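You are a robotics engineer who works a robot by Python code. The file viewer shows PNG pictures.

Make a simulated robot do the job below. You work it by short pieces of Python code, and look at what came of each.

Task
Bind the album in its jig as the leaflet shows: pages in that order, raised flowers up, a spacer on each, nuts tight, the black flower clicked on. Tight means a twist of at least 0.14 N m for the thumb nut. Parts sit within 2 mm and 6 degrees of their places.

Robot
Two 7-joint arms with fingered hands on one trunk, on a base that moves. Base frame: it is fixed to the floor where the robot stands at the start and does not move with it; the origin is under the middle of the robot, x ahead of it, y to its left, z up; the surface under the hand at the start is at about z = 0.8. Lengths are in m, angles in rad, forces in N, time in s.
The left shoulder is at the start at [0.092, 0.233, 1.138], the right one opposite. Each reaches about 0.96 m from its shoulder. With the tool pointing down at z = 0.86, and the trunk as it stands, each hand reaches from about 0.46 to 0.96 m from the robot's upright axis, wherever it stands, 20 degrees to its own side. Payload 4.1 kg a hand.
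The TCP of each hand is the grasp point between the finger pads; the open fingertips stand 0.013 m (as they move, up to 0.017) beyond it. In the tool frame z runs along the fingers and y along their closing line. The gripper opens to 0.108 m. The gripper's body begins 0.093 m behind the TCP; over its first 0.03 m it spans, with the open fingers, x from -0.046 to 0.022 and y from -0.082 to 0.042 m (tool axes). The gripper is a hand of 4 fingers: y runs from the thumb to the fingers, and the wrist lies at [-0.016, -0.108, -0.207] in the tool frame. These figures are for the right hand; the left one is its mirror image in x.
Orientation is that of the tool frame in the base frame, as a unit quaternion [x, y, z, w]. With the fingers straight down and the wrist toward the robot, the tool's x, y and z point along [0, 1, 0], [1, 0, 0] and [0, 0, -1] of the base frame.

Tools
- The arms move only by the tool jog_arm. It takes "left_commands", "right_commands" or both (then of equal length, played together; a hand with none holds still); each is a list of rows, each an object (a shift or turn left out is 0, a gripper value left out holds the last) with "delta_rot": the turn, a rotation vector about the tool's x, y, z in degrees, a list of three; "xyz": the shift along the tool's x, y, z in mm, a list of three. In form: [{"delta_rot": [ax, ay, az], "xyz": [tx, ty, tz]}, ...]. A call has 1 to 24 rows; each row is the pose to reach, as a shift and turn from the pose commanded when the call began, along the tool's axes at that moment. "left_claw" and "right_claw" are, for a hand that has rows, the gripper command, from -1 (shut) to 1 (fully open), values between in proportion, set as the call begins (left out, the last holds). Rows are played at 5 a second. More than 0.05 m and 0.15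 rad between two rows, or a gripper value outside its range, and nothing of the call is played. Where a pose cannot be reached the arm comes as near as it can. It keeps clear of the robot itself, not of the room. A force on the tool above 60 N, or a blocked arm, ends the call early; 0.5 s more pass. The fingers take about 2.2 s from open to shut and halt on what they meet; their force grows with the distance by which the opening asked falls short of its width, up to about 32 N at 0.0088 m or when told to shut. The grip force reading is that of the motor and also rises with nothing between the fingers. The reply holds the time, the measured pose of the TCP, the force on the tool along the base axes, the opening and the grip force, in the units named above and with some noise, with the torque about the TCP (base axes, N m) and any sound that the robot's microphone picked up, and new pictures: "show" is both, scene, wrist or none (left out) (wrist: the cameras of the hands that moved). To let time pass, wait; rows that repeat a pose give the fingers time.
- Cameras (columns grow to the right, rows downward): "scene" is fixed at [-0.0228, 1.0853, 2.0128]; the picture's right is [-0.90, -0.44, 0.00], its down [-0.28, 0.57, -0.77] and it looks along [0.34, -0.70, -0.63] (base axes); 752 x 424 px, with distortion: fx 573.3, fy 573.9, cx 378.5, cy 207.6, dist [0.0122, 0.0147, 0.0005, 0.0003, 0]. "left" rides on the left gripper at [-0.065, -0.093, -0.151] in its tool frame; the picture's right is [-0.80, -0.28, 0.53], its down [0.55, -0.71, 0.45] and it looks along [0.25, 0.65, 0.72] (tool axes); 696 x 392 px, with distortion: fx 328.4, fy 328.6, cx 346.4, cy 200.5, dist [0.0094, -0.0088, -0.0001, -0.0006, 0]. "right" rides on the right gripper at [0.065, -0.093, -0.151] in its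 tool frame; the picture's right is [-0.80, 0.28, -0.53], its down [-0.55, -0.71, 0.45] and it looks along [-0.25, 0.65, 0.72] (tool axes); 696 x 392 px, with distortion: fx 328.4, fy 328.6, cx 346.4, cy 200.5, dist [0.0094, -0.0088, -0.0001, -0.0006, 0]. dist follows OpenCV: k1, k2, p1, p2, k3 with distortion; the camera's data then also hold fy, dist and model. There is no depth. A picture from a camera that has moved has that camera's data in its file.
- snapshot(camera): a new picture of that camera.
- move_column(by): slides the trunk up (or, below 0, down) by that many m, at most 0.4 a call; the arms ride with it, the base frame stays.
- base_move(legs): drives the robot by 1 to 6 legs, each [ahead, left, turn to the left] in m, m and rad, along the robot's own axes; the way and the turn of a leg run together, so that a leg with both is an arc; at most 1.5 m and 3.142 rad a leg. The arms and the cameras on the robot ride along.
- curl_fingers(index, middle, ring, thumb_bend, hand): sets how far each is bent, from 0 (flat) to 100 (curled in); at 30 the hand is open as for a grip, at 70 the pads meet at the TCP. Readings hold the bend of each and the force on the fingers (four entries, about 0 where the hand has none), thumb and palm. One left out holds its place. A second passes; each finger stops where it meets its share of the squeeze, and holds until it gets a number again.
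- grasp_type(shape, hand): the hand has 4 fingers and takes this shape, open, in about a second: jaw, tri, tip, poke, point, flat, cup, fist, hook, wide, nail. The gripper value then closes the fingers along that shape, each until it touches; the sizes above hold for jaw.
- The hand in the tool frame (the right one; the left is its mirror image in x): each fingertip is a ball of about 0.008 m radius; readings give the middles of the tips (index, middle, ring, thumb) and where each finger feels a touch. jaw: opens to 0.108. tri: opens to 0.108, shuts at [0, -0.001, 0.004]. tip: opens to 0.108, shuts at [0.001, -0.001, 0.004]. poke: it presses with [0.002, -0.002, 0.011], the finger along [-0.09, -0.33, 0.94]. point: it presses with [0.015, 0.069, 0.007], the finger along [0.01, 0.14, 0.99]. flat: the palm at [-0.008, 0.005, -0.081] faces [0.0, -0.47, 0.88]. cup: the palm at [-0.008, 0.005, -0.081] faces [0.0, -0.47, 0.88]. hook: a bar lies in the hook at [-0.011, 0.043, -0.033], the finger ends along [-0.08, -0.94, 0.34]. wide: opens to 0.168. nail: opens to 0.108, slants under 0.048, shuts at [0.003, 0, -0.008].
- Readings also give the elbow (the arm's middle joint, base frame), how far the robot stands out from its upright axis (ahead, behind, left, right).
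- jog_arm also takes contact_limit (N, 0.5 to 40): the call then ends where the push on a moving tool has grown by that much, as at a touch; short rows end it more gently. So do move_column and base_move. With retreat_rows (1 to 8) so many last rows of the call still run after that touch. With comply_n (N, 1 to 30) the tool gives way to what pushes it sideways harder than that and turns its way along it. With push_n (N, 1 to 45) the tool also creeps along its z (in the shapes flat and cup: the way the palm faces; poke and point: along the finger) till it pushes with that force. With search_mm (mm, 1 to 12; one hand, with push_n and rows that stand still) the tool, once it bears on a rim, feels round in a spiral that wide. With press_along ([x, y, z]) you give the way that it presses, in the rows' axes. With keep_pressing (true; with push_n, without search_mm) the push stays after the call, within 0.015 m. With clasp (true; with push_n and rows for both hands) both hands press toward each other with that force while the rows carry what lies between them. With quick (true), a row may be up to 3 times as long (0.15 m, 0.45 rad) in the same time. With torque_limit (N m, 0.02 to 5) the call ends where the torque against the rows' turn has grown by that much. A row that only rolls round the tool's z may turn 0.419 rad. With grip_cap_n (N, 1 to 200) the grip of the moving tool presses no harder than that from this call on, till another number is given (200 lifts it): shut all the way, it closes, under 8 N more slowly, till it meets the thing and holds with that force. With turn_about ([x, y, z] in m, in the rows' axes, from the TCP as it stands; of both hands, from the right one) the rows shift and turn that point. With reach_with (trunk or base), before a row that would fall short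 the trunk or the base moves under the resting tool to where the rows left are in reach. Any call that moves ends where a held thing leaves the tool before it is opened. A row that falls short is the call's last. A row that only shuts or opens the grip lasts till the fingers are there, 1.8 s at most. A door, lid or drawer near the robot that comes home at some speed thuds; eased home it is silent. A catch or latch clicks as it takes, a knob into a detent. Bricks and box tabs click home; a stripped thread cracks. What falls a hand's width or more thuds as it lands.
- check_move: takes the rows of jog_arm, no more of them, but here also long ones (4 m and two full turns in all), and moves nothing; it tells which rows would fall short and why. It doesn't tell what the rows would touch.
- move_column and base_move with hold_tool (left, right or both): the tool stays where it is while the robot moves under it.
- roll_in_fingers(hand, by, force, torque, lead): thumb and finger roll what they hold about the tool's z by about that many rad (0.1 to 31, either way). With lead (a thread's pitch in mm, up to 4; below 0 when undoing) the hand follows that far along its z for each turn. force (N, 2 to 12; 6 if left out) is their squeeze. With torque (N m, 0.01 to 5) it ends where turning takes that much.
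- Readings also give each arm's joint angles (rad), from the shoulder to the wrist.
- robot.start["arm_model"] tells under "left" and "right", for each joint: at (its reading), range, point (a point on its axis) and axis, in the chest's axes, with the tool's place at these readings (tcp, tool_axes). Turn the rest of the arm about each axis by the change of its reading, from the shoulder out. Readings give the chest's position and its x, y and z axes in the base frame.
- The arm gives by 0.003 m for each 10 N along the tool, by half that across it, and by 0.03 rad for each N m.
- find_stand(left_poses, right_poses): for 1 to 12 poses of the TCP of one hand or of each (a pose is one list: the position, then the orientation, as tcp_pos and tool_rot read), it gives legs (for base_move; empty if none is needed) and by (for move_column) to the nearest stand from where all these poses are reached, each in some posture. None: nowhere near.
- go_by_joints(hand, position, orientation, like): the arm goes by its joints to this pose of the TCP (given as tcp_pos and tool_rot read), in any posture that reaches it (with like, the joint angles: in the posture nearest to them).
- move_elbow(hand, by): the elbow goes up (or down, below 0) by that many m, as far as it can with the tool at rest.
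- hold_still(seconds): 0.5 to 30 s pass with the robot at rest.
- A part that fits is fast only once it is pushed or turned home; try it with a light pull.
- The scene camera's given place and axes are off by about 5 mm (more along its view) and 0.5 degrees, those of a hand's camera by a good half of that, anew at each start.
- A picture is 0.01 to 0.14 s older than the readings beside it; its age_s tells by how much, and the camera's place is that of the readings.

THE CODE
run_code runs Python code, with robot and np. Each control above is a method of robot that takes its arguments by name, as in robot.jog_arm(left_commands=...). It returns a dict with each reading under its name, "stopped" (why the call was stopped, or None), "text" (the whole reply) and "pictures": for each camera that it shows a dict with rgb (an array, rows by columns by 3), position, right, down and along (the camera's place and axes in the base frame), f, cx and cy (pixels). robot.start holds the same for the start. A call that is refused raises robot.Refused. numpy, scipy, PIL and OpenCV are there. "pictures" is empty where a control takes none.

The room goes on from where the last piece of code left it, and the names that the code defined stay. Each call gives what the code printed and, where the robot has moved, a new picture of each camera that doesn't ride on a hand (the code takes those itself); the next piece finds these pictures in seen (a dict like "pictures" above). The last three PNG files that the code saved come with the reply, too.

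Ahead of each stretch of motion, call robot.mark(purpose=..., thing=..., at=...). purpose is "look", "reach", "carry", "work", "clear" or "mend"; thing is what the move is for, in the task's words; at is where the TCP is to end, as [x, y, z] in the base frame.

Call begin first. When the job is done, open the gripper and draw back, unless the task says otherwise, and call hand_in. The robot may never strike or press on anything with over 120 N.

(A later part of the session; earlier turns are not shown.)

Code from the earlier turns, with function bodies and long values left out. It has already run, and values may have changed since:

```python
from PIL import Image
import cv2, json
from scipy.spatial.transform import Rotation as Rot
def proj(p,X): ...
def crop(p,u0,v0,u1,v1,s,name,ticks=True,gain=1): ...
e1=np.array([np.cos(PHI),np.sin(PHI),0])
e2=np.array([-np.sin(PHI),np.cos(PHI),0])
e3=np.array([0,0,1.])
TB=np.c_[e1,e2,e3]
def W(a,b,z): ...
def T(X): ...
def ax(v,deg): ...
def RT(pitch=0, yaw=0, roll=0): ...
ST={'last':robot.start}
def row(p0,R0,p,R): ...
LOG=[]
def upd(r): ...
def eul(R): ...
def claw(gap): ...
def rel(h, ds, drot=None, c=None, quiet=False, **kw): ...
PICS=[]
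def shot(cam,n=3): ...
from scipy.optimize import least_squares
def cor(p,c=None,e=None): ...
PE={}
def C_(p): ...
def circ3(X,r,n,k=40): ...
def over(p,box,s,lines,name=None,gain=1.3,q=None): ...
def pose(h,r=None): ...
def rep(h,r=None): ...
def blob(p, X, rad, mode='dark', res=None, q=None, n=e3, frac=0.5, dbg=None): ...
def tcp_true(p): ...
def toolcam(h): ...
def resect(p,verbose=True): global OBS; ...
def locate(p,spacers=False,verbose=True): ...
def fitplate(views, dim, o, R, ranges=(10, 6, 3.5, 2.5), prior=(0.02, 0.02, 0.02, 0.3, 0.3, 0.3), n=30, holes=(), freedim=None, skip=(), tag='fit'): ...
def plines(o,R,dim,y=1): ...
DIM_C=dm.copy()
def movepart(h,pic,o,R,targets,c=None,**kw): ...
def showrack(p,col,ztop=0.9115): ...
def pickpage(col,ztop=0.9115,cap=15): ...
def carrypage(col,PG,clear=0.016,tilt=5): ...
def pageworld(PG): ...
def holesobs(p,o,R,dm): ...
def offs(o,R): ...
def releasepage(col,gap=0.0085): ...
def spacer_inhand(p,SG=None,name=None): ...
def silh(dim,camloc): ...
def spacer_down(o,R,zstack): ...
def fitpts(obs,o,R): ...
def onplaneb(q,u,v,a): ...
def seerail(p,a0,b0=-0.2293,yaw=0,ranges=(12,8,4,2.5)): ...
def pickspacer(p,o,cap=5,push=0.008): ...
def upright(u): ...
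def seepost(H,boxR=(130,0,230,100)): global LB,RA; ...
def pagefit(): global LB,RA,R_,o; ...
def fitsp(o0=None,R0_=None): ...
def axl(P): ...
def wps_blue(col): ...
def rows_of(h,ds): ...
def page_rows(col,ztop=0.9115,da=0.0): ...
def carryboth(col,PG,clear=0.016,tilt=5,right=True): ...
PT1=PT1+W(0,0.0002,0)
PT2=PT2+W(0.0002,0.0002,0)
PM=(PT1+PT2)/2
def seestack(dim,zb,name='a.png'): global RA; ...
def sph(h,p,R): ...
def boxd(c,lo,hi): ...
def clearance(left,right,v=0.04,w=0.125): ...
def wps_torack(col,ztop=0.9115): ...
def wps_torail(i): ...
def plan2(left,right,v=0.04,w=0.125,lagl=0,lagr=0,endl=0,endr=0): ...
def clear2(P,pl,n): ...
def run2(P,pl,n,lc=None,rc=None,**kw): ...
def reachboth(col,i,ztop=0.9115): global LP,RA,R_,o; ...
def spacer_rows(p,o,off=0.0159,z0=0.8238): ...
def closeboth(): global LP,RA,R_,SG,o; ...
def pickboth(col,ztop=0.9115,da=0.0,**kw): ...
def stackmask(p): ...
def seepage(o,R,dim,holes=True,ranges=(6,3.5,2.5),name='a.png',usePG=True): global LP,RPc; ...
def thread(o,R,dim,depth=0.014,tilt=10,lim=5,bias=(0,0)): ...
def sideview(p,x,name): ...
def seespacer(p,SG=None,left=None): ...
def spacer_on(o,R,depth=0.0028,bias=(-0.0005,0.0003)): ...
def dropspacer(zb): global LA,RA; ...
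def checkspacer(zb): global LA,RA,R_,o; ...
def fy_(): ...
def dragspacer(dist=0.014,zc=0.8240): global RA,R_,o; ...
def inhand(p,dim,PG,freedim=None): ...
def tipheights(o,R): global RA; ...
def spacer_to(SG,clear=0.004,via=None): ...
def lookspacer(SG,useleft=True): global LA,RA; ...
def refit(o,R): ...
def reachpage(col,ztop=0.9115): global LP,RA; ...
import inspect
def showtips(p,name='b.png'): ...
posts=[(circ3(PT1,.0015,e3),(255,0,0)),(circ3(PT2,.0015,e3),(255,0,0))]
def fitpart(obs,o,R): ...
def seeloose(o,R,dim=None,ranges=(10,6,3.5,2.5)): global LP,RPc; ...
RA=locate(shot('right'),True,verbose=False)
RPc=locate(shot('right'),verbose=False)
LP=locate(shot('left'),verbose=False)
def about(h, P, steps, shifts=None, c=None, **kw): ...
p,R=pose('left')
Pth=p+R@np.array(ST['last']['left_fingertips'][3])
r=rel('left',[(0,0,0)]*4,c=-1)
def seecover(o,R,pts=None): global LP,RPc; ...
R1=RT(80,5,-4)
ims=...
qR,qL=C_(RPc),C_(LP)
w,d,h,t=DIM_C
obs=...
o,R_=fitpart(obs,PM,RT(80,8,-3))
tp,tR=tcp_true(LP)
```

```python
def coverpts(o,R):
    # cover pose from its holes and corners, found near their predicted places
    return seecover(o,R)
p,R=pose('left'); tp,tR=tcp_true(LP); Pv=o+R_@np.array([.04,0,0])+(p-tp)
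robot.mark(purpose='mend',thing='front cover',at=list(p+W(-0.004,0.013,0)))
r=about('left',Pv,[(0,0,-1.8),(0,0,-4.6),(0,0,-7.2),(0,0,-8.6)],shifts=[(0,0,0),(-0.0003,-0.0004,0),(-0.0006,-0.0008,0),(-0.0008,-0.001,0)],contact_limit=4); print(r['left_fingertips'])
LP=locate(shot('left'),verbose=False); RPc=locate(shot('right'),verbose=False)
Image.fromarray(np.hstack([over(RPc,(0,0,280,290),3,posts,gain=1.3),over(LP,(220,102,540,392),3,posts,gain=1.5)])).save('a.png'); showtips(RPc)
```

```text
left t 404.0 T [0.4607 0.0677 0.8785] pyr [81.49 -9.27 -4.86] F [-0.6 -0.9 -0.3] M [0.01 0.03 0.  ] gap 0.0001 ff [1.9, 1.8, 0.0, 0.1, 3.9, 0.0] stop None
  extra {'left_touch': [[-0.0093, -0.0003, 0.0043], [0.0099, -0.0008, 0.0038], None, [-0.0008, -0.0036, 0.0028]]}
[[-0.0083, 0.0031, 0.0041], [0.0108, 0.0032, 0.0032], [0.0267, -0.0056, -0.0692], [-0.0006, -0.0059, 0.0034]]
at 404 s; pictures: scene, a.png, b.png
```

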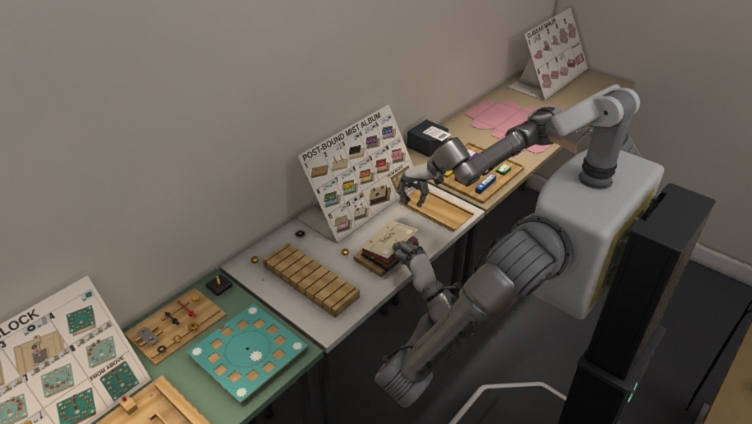

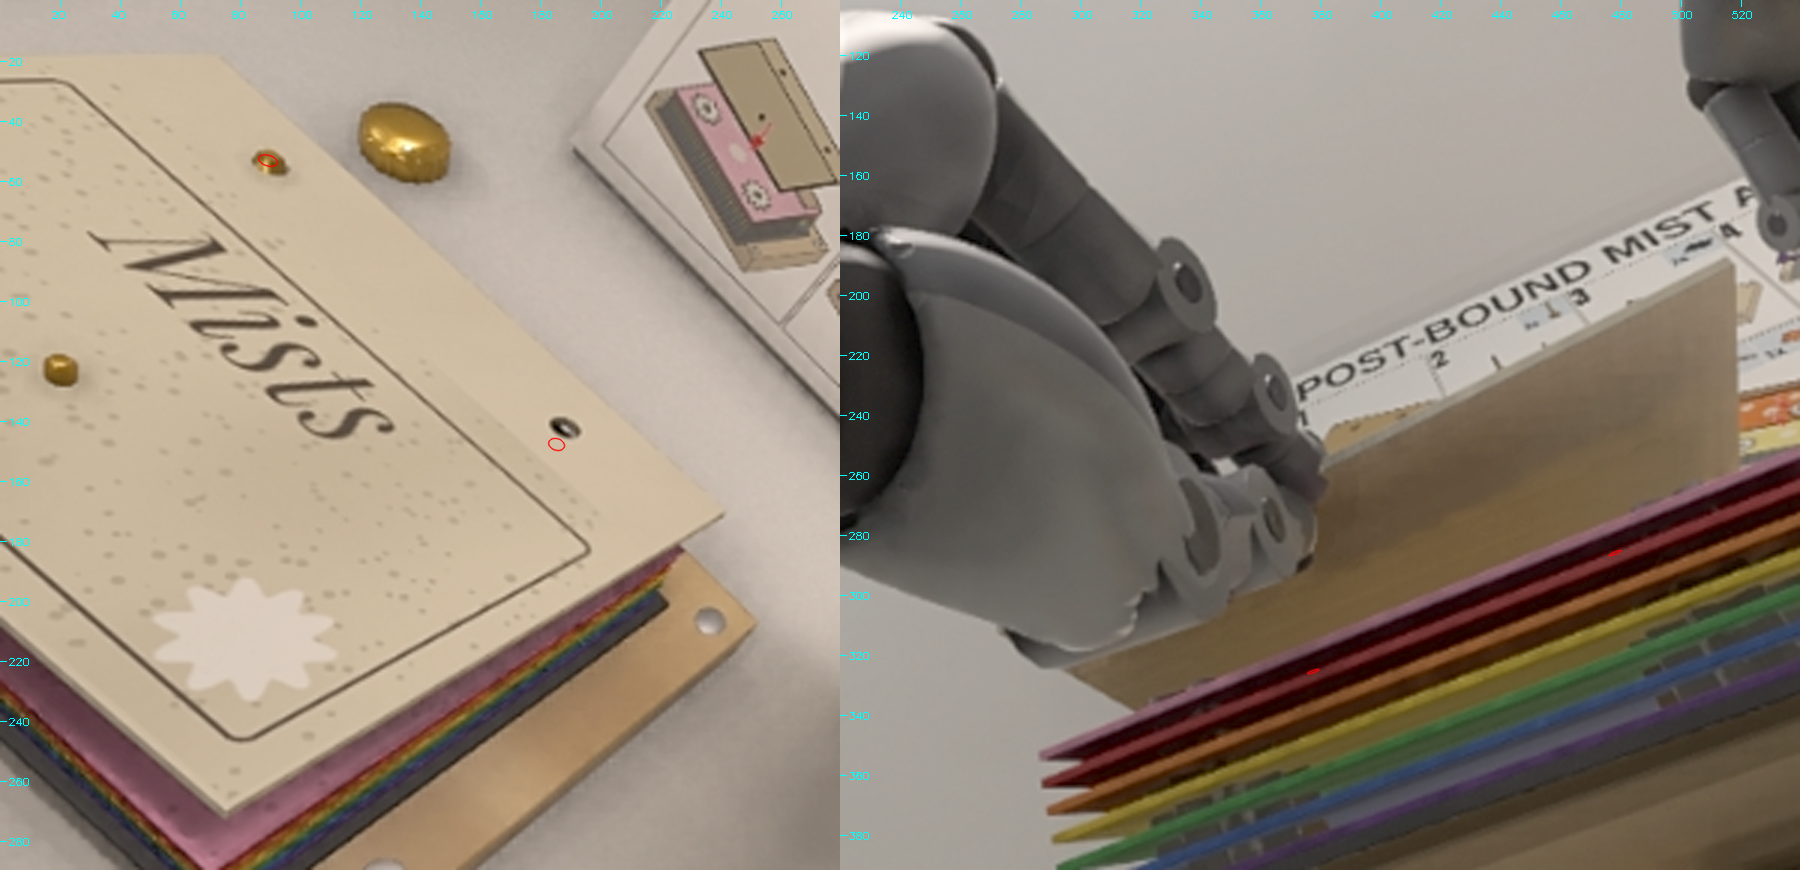

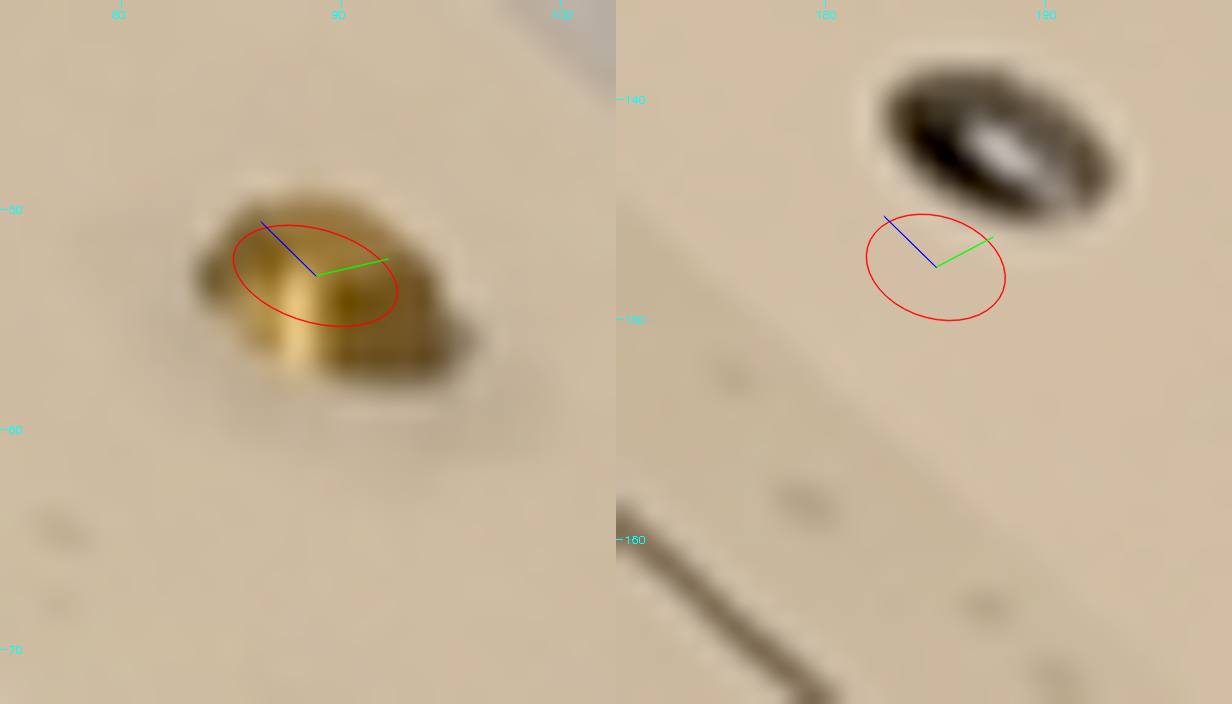

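```python
r=about('left',Pv,[(0,0,-0.9),(0,0,-1.8)],shifts=[(-0.0004,-0.0008,0),(-0.0008,-0.0014,0)],contact_limit=4); print(r['left_fingertips'])
LP=locate(shot('left'),verbose=False); RPc=locate(shot('right'),verbose=False)
Image.fromarray(np.hstack([over(RPc,(0,0,280,290),3,posts,gain=1.3),over(LP,(220,102,540,392),3,posts,gain=1.5)])).save('a.png'); showtips(RPc)
```

```text
left t 404.8 T [0.4593 0.0687 0.8798] pyr [ 81.42 -11.02  -4.77] F [ 0.1 -0.2  1. ] M [ 0.    0.   -0.02] gap 0.0001 ff [1.3, 1.3, 0.1, 0.0, 2.7, 0.1] stop None
  extra {'left_touch': [[-0.009, -0.0001, 0.0039], [0.0102, -0.0003, 0.004], None, [-0.001, -0.0016, 0.0026]]}
[[-0.0091, 0.0023, 0.0053], [0.0108, 0.0032, 0.0032], [0.0267, -0.0056, -0.0692], [-0.0006, -0.0059, 0.0034]]
Traceback (most recent call last):
  File "code264", line 2, in <module>
    LP=locate(shot('left'),verbose=False); RPc=locate(shot('right'),verbose=False)
  File "code59", line 16, in locate
    leafmatch(p); marks(p,spacers); resect(p,verbose); return p
                  ~~~~~^^^^^^^^^^^
  File "code50", line 16, in marks
    b=blob(p,PTS[nm],rad,mode)
  File "code16", line 15, in blob
    d[rr>k]=0; top_=np.percentile(d[d>0.3*d.max()],30); m=(d>frac*top_).astype(np.uint8)
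                    ~~~~~~~~~~~~~^^^^^^^^^^^^^^^^^^^^^
IndexError: index -1 is out of bounds for axis 0 with size 0
at 405 s; pictures: scene
```

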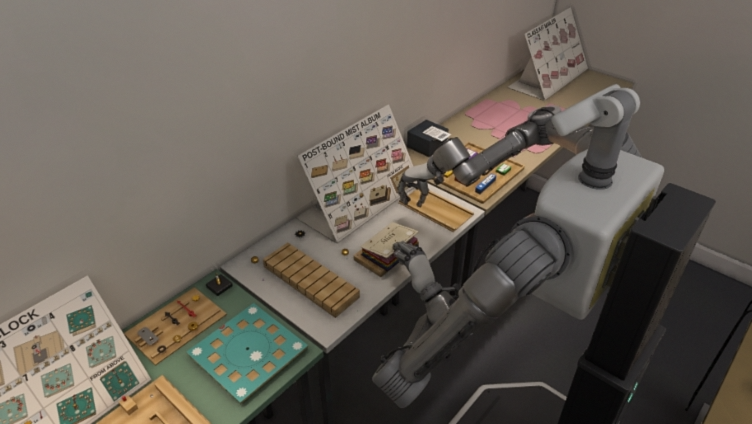

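```python
if '_blob0' not in globals(): _blob0=blob
def blob(*a,**k):
    try: return _blob0(*a,**k)
    except Exception: return None
LP=locate(shot('left'),verbose=False); RPc=locate(shot('right'),verbose=False)
Image.fromarray(np.hstack([over(RPc,(0,0,280,290),3,posts,gain=1.3),over(LP,(220,102,540,392),3,posts,gain=1.5)])).save('a.png'); showtips(RPc)
```

```text
at 405 s; pictures: a.png, b.png
```

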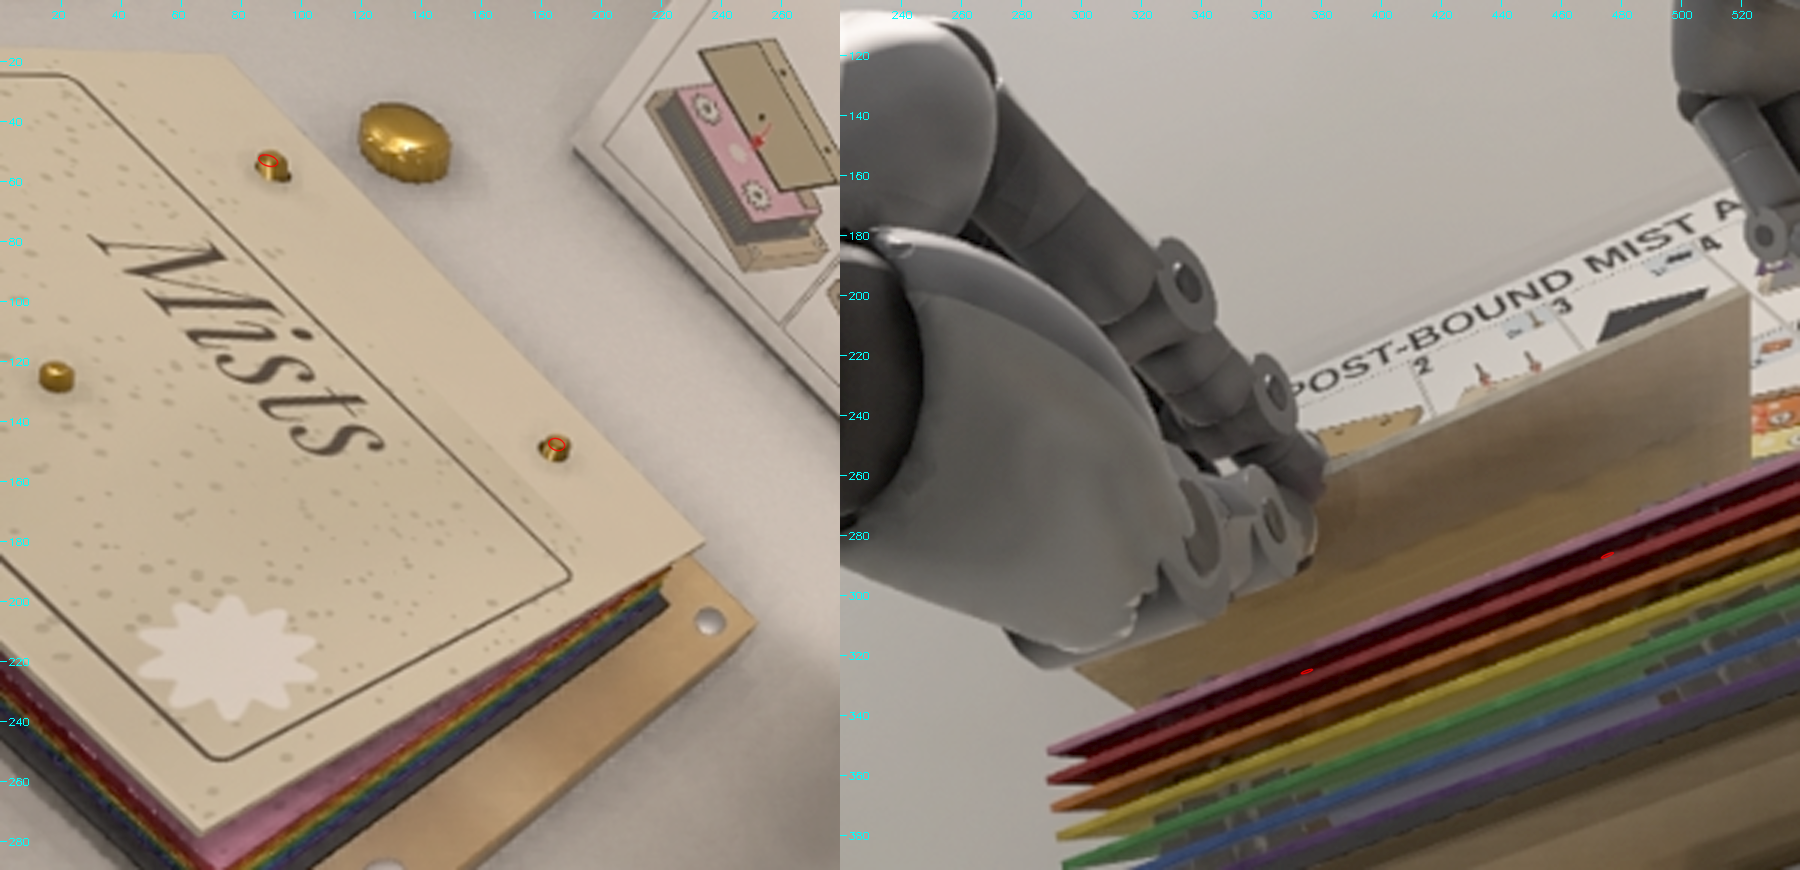

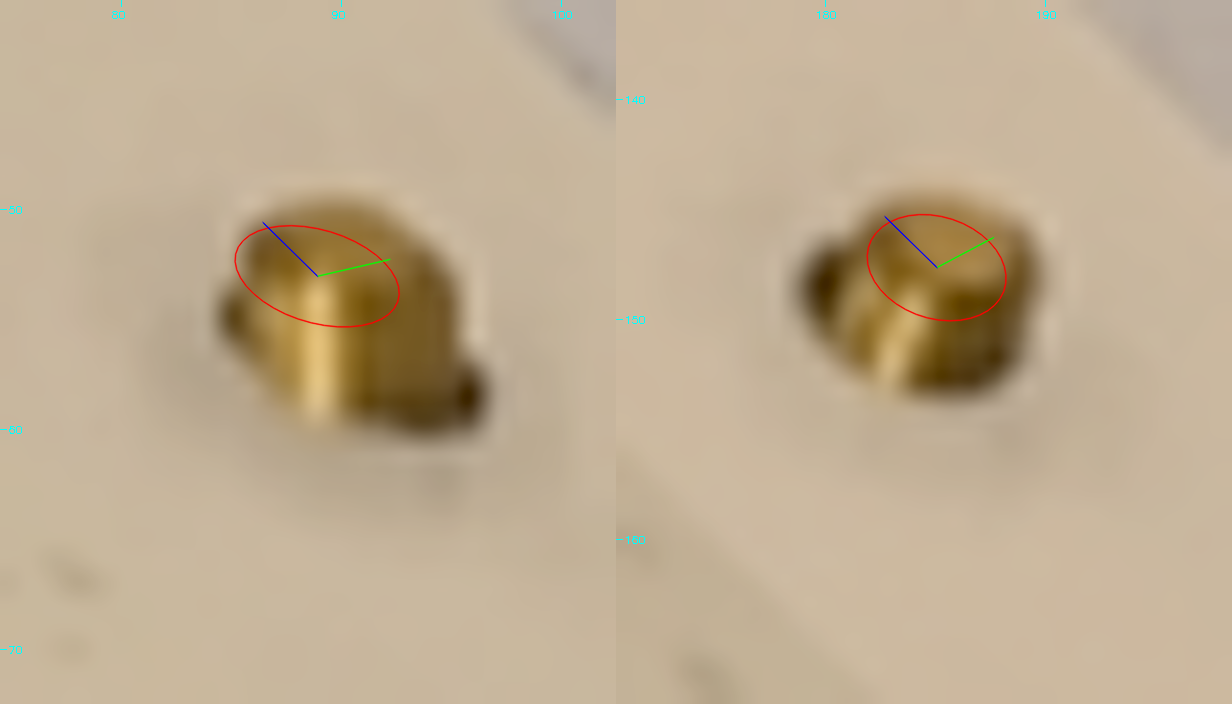

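```python
r=rel('left',[(-0.0009,0,-0.0018),(-0.0018,0,-0.0038)],contact_limit=4)
robot.mark(purpose='clear',thing='front cover',at=list(W(0.425,0.075,0.90)))
r=rel('left',[(-0.0005,0,0),(-0.002,0,0),(-0.006,0,0),(-0.015,0.001,0),(-0.027,0.003,0.005),(-0.035,0.006,0.022)],c=claw(0.008))
o,R_=seestack(DIM_C,0.8535)
LA=locate(shot('left'),verbose=False); over(LA,(280,222,620,392),5,plines(o,R_,DIM_C,0)+posts,'b.png',gain=1.6)
```

```text
left t 406.3 T [0.4582 0.0676 0.8739] pyr [ 81.33 -11.    -4.75] F [-0.9 -0.6  0.4] M [0.01 0.   0.  ] gap 0.0001 ff [2.1, 2.1, 0.1, 0.0, 4.3, 0.0] stop None
  extra {'left_touch': [[-0.0084, -0.0019, 0.0045], [0.0093, -0.0004, 0.0037], None, [-0.0019, -0.0028, 0.003]]}
left t 409.0 T [0.4252 0.075  0.8974] pyr [ 81.25 -10.96  -4.86] F [ 0.8 -0.6 -0.2] M [-0.04 -0.03  0.  ] gap 0.0064 ff [0.0, 0.0, 0.0, 0.0, 0.1, 0.1] stop None
lies [0.5491 0.0464 0.8527] [89.53 -0.58  0.17] [(73, 73, 0.06)]
at 409 s; pictures: scene, a.png, b.png
```

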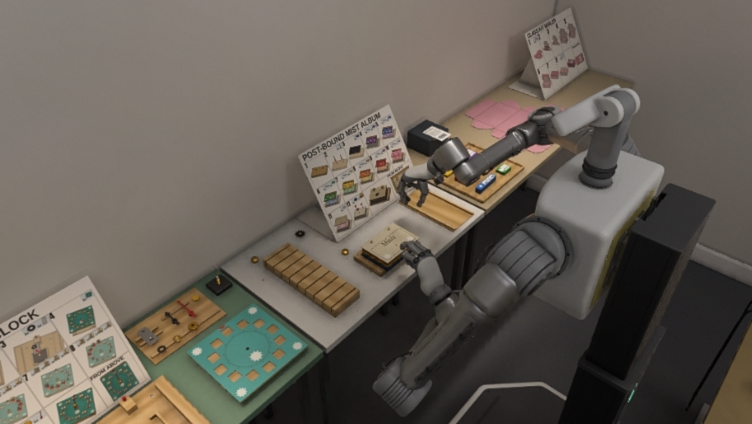

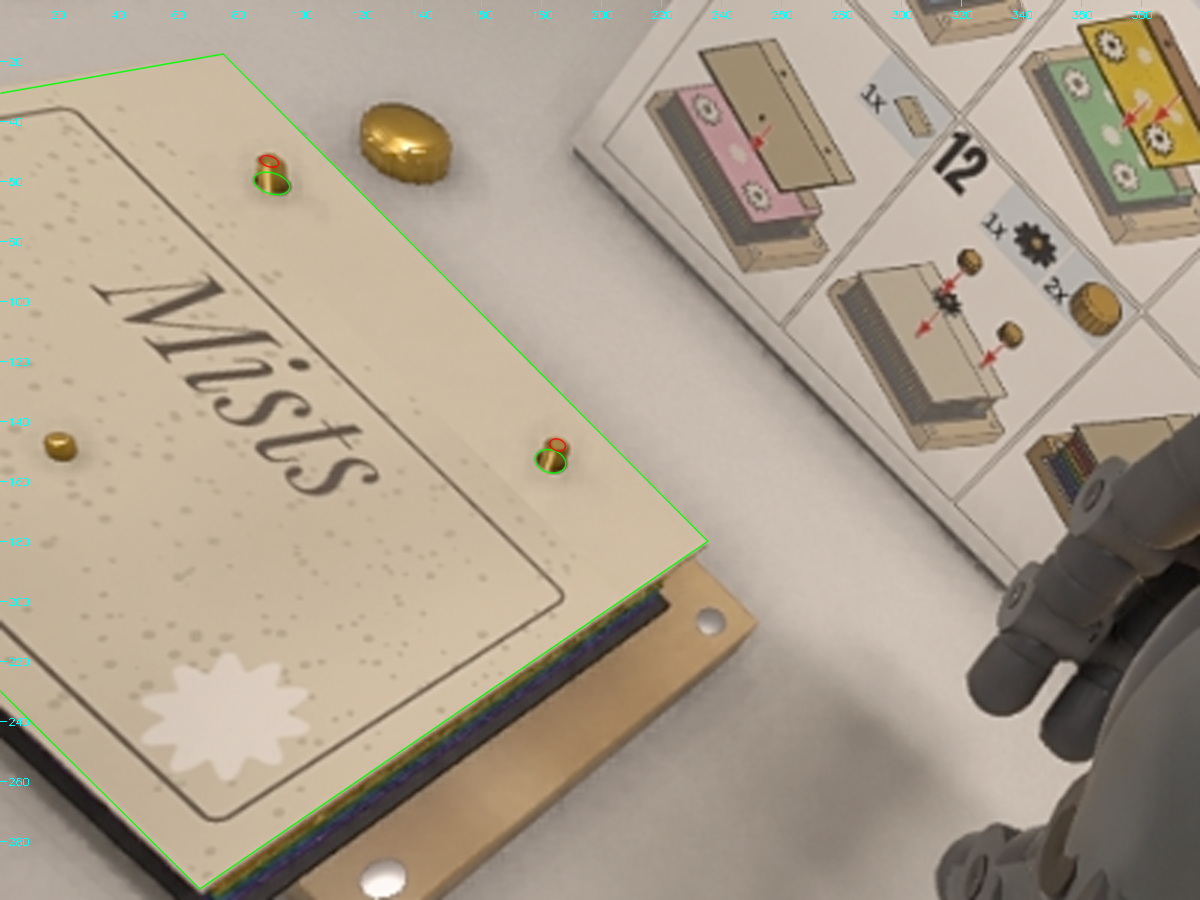

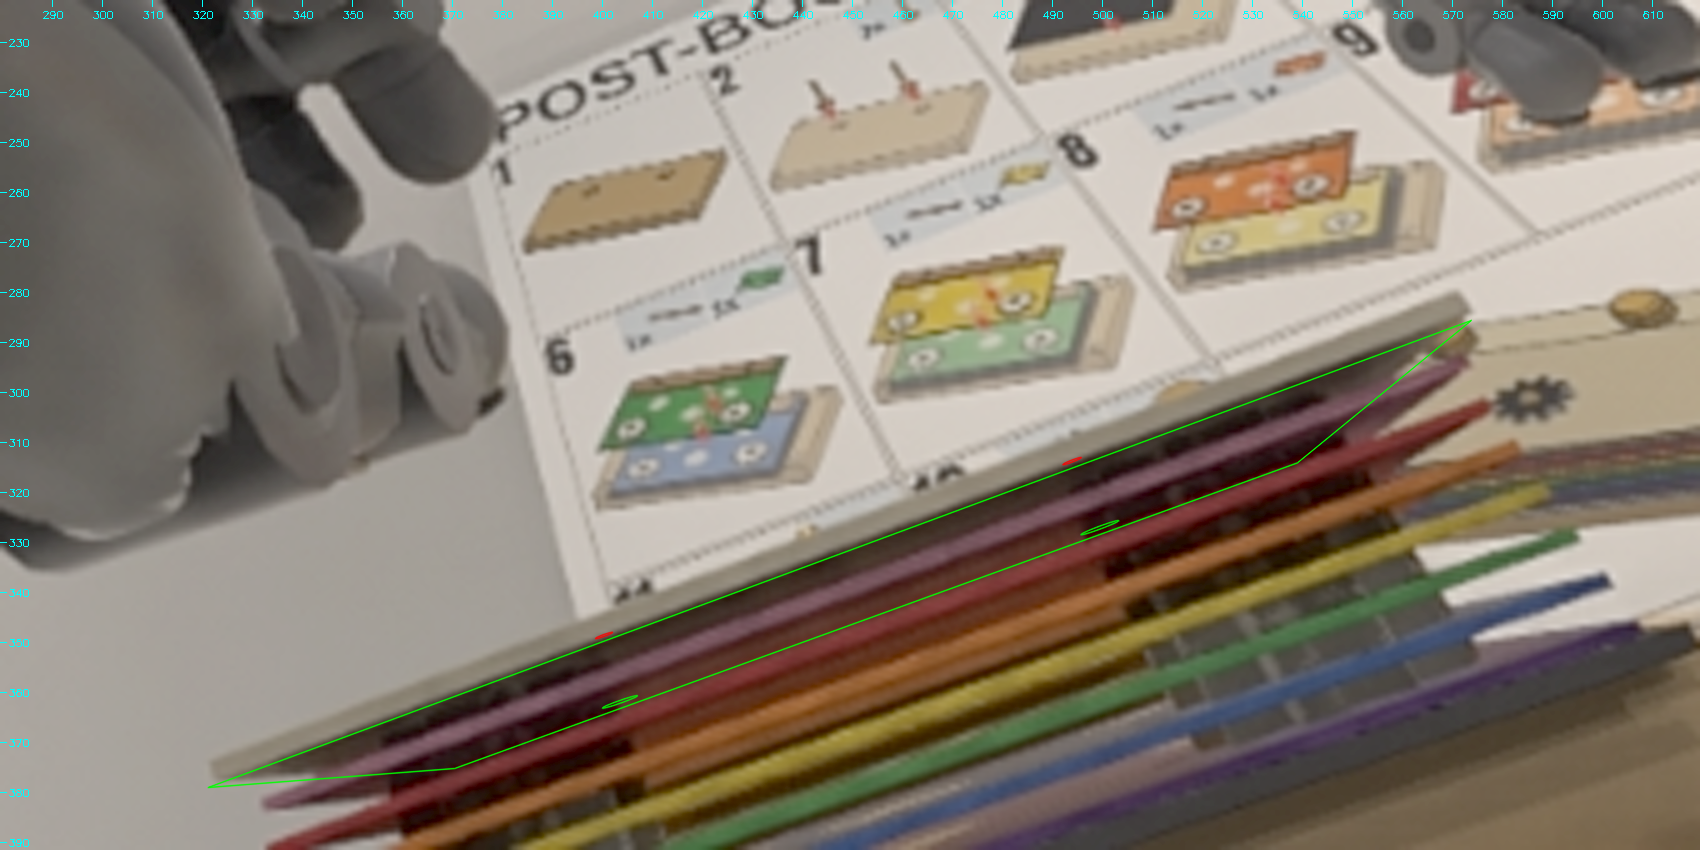

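```python
N1=W(0.613,0.127,0.807); N2=W(0.801,0.335,0.807); FL=W(0.784,0.164,0.806)
def cands(P,rad=0.013):
    out=[]
    for p in PICS:
        if p['cam']=='scene': continue
        q=C_(p) if p['id'] in PE else cor(p)
        v=P-np.array(q['position']); 
        if v@np.array(q['along'])<0.02: continue
        uv=proj(q,P)[0]
        if not(12<uv[0]<684 and 12<uv[1]<380): continue
        u,w_=np.round(uv).astype(int); c=p['rgb'][w_-3:w_+4,u-3:u+4].reshape(-1,3).mean(0)
        out.append((p['id'],p['cam'],p['id'] in PE,round(float(np.linalg.norm(v)),3),round(float(np.degrees(np.arcsin(-v[2]/np.linalg.norm(v))))),round(float(np.degrees(np.arctan2(T(v)[1],T(v)[0])))),uv.round().astype(int).tolist(),c.round().astype(int).tolist()))
    return out
gold=lambda c: c[0]>1.15*c[1] and c[1]>1.5*c[2]
for nm,P in(('N1',N1),('N2',N2)):
    print(nm); seen_=set()
    for c in cands(P):
        k=(c[1],round(c[3],2),c[4]//4,c[5]//8)
        if gold(c[-1]) and k not in seen_: seen_.add(k); print(c)
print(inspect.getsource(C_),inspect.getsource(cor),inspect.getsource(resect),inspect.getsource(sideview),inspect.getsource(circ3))
```

```text
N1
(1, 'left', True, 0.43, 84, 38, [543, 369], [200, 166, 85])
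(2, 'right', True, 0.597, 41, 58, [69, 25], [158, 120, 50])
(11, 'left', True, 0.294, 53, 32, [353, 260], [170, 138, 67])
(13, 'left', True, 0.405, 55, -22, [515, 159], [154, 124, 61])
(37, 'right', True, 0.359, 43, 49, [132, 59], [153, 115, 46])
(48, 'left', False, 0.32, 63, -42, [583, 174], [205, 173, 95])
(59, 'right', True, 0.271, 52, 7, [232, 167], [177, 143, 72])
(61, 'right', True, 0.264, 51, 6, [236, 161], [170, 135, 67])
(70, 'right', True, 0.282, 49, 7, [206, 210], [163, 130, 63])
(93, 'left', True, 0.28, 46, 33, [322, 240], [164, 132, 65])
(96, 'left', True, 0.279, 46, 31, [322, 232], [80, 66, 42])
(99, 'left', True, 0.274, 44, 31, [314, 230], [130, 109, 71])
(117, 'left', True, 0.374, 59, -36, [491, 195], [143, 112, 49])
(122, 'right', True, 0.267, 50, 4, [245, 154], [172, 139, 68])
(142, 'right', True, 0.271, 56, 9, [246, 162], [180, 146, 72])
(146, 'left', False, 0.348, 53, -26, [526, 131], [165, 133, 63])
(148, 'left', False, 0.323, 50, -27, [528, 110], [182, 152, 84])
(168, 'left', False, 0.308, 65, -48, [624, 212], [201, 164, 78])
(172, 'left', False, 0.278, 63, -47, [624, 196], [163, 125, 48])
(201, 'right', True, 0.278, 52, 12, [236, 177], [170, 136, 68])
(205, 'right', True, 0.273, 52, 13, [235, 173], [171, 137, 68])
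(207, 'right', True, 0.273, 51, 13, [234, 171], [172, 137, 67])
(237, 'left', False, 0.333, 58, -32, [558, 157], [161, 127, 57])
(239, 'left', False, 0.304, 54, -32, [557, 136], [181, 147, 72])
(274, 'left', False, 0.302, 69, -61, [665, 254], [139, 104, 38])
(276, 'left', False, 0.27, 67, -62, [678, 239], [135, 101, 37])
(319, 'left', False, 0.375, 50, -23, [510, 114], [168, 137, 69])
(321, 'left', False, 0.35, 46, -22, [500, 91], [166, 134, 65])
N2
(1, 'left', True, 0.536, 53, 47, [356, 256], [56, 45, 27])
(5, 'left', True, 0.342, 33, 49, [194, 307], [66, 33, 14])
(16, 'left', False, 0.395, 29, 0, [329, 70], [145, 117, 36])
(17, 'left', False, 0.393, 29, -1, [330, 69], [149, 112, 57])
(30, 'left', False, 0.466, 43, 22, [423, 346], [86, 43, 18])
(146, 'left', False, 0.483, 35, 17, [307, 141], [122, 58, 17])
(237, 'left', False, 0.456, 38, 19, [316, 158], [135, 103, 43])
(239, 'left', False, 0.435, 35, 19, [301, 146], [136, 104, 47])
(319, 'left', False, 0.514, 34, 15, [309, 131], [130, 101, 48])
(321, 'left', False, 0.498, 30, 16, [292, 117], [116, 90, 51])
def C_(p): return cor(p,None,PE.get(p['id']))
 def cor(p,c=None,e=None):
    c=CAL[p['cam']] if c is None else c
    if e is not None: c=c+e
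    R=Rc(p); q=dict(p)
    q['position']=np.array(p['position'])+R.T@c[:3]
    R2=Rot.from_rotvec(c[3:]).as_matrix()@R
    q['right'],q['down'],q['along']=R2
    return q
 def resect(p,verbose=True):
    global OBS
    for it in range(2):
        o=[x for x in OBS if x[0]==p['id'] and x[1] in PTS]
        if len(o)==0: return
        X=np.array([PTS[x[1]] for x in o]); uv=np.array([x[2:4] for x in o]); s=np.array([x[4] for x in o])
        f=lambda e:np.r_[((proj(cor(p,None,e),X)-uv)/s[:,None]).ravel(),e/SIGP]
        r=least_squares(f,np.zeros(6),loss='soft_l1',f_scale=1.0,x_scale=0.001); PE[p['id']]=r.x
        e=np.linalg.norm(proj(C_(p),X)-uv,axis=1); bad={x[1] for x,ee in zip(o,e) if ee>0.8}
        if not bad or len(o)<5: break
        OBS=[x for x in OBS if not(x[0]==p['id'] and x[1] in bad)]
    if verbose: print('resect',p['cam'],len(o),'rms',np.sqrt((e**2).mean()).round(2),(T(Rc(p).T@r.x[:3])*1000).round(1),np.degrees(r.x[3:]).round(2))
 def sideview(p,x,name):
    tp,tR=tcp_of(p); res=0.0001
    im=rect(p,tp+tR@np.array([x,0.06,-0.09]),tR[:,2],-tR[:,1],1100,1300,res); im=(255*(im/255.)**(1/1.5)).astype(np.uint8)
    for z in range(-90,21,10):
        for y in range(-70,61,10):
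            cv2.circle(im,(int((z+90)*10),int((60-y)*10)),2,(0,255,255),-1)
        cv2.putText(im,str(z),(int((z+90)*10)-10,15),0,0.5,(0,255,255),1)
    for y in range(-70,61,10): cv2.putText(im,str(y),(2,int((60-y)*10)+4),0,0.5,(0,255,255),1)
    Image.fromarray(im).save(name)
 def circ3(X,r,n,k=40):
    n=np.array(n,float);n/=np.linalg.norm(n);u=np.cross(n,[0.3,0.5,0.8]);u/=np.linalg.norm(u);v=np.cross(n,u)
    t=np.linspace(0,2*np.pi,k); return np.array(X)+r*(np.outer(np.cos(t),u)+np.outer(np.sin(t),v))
at 409 s; pictures: none, as the robot has not moved
```

```python
def tile(ids,P,half=24,s=8,lines=None,name='a.png',gain=1.3,cols=4):
    ims=[]
    for i in ids:
        p=PICS[i]; q=C_(p); u,v=np.round(proj(q,P)[0]).astype(int)
        u=int(np.clip(u,half,p['rgb'].shape[1]-half)); v=int(np.clip(v,half,p['rgb'].shape[0]-half))
        im=over(p,(u-half,v-half,u+half,v+half),s,lines(q) if lines else [],gain=gain); cv2.putText(im,str(i),(5,im.shape[0]-8),0,0.6,(255,0,0),2); ims.append(im)
    while len(ims)%cols: ims.append(ims[0]*0)
    Image.fromarray(np.vstack([np.hstack(ims[k:k+cols]) for k in range(0,len(ims),cols)])).save(name)
for i in (146,148,168,172,237,239,274,276,319,321): 
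    try: locate(PICS[i],verbose=True)
    except Exception as e: print(i,e)
tile([RA['id'],93,122,201,172,274,239,321],N1,half=22,s=10)
```

```text
resect left 2 rms 0.28 [-0.3  0.2 -0.6] [ 0.   -0.01 -0.03]
resect left 2 rms 0.16 [0.1 1.3 0.5] [-0.    0.02  0.  ]
resect left 3 rms 0.06 [ 0.5  0.3 -0.5] [ 0.01  0.02 -0.  ]
resect left 1 rms 0.02 [-0.2 -0.4  0.1] [-0.01 -0.01  0.  ]
resect left 2 rms 0.09 [-0.2 -0.3 -0.1] [-0.01 -0.01 -0.01]
resect left 2 rms 0.09 [-0.2  0.9 -0.1] [ 0.    0.01 -0.01]
resect left 2 rms 0.02 [-0.3 -1.1  0.5] [-0.01 -0.02  0.  ]
resect left 1 rms 0.03 [-0.9 -1.3  0. ] [-0.   -0.02 -0.  ]
resect left 2 rms 0.11 [ 0.1 -0.1 -0.1] [-0.   -0.01 -0.01]
resect left 2 rms 0.23 [ 0.9 -0.1  0.6] [-0.03  0.01 -0.  ]
at 409 s; pictures: a.png
```

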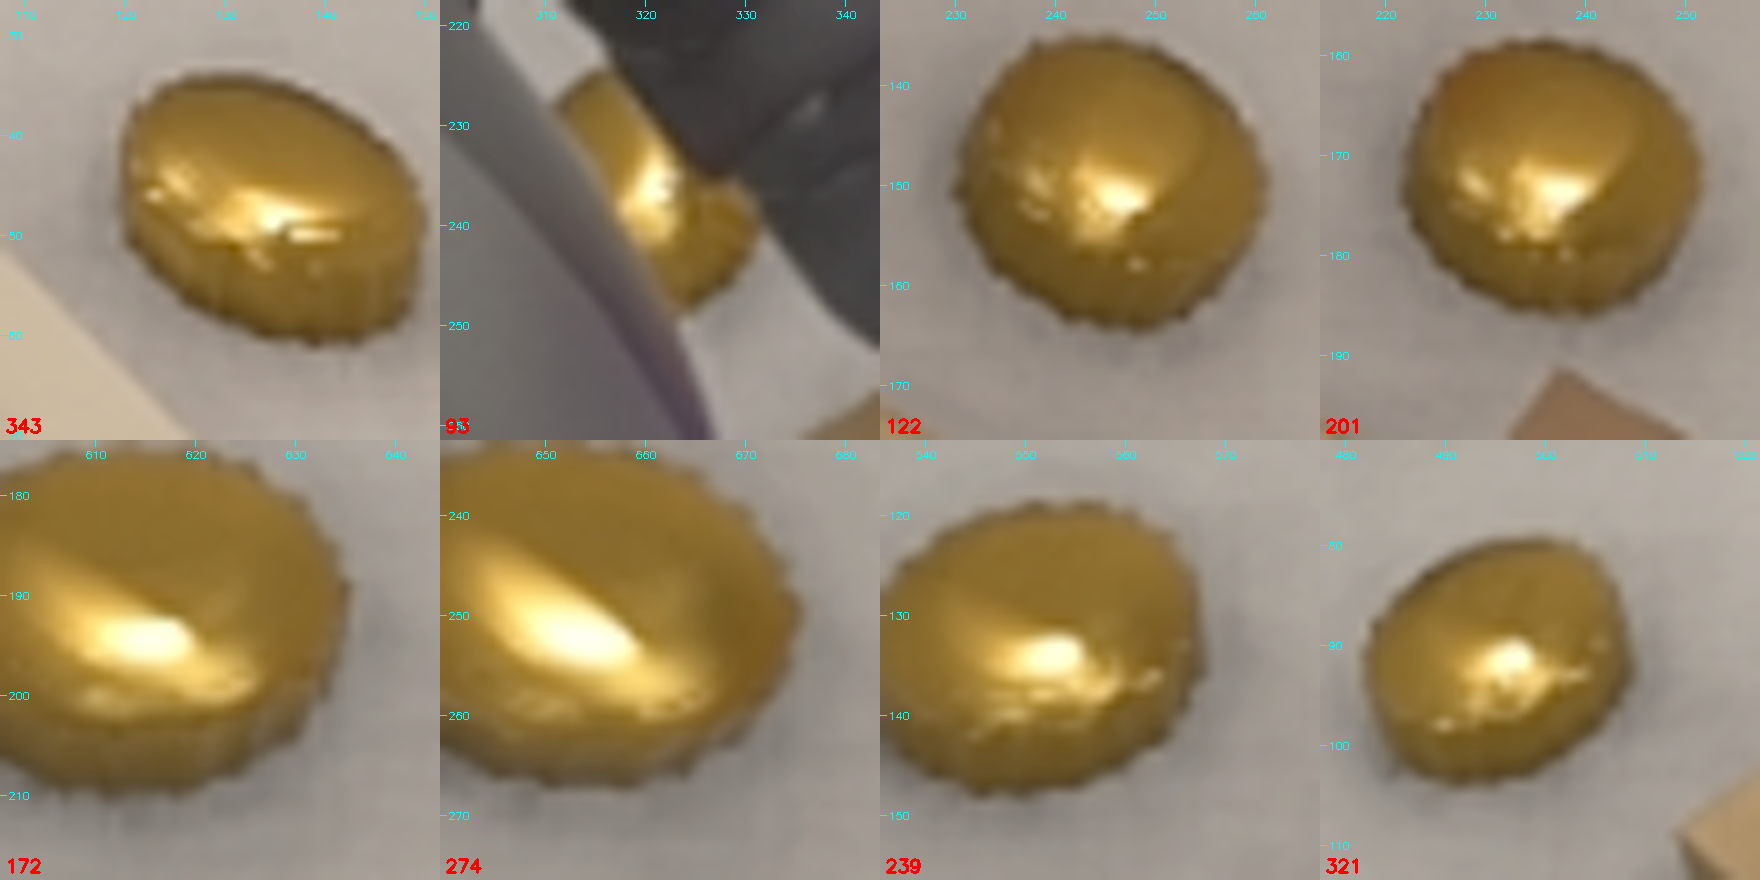

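```python
def goldcont(p,P,half=34,thr=None,up=4,mode='gold'):
    q=C_(p); u,v=np.round(proj(q,P)[0]).astype(int); H,Wd=p['rgb'].shape[:2]
    u0,v0,u1,v1=max(u-half,0),max(v-half,0),min(u+half,Wd),min(v+half,H)
    im=cv2.resize(p['rgb'][v0:v1,u0:u1].astype(np.float32),None,fx=up,fy=up,interpolation=cv2.INTER_CUBIC)
    if mode=='gold': s=im[...,2]/np.maximum(im[...,0],1); m=(s<(thr or 0.60))
    else: s=im.mean(2); m=s<(thr or 0.5*(np.percentile(s,85)+np.percentile(s,8)))
    m=cv2.morphologyEx(m.astype(np.uint8),cv2.MORPH_OPEN,np.ones((5,5),np.uint8))
    cs,_=cv2.findContours(m,cv2.RETR_EXTERNAL,cv2.CHAIN_APPROX_NONE)
    c0=((u-u0)*up,(v-v0)*up); cs=[c for c in cs if cv2.contourArea(c)>20*up*up]
    c=max(cs,key=lambda c:cv2.pointPolygonTest(c,(float(c0[0]),float(c0[1])),True))[:,0].astype(float)
    c=c[(c[:,0]>1)&(c[:,1]>1)&(c[:,0]<m.shape[1]-2)&(c[:,1]<m.shape[0]-2)]
    return ((c+0.5)/up-0.5+[u0,v0])[::3]
def nutpts(c,n,dm,k=48):
    r,h,hd=dm; n=n/np.linalg.norm(n)
    return np.concatenate([circ3(c,r,n,k),circ3(c+n*h,r,n,k)]+[circ3(c+n*(h+hd*(1-f*f)),r*f*0.97,n,k) for f in(0.85,0.7,0.5,0.3)])
def hulld(uv,pts):
    from scipy.spatial import ConvexHull
    eq=ConvexHull(uv).equations; return (pts@eq[:,:2].T+eq[:,2]).max(1)
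def nutlines(c,n,dm): return [circ3(c,dm[0],n),circ3(c+n*dm[1],dm[0],n),np.array([c+n*(dm[1]+dm[2])])]
ids=[RA['id'],122,201,172,274,239,321,117,13,61]
conts={i:goldcont(PICS[i],N1+W(0.003,0.002,0)) for i in ids}
def f(x): return np.concatenate([hulld(proj(C_(PICS[i]),nutpts(W(x[0],x[1],x[2]),e3,x[3:6])),conts[i]) for i in ids]+[[(x[2]-0.8023)/0.0002]])
s=least_squares(f,[0.615,0.129,0.8023,0.0115,0.008,0.002],loss='soft_l1',f_scale=0.5,x_scale=.001); print(s.x.round(4),np.abs(s.fun).mean())
N1=W(*s.x[:3]); DN=s.x[3:6]
tile(ids[:8],N1+e3*0.005,half=28,s=8,lines=lambda q:nutlines(N1,e3,DN))
```

```text
[0.619  0.1286 0.8013 0.0108 0.0078 0.002 ] 0.2105894031958229
at 409 s; pictures: a.png
```

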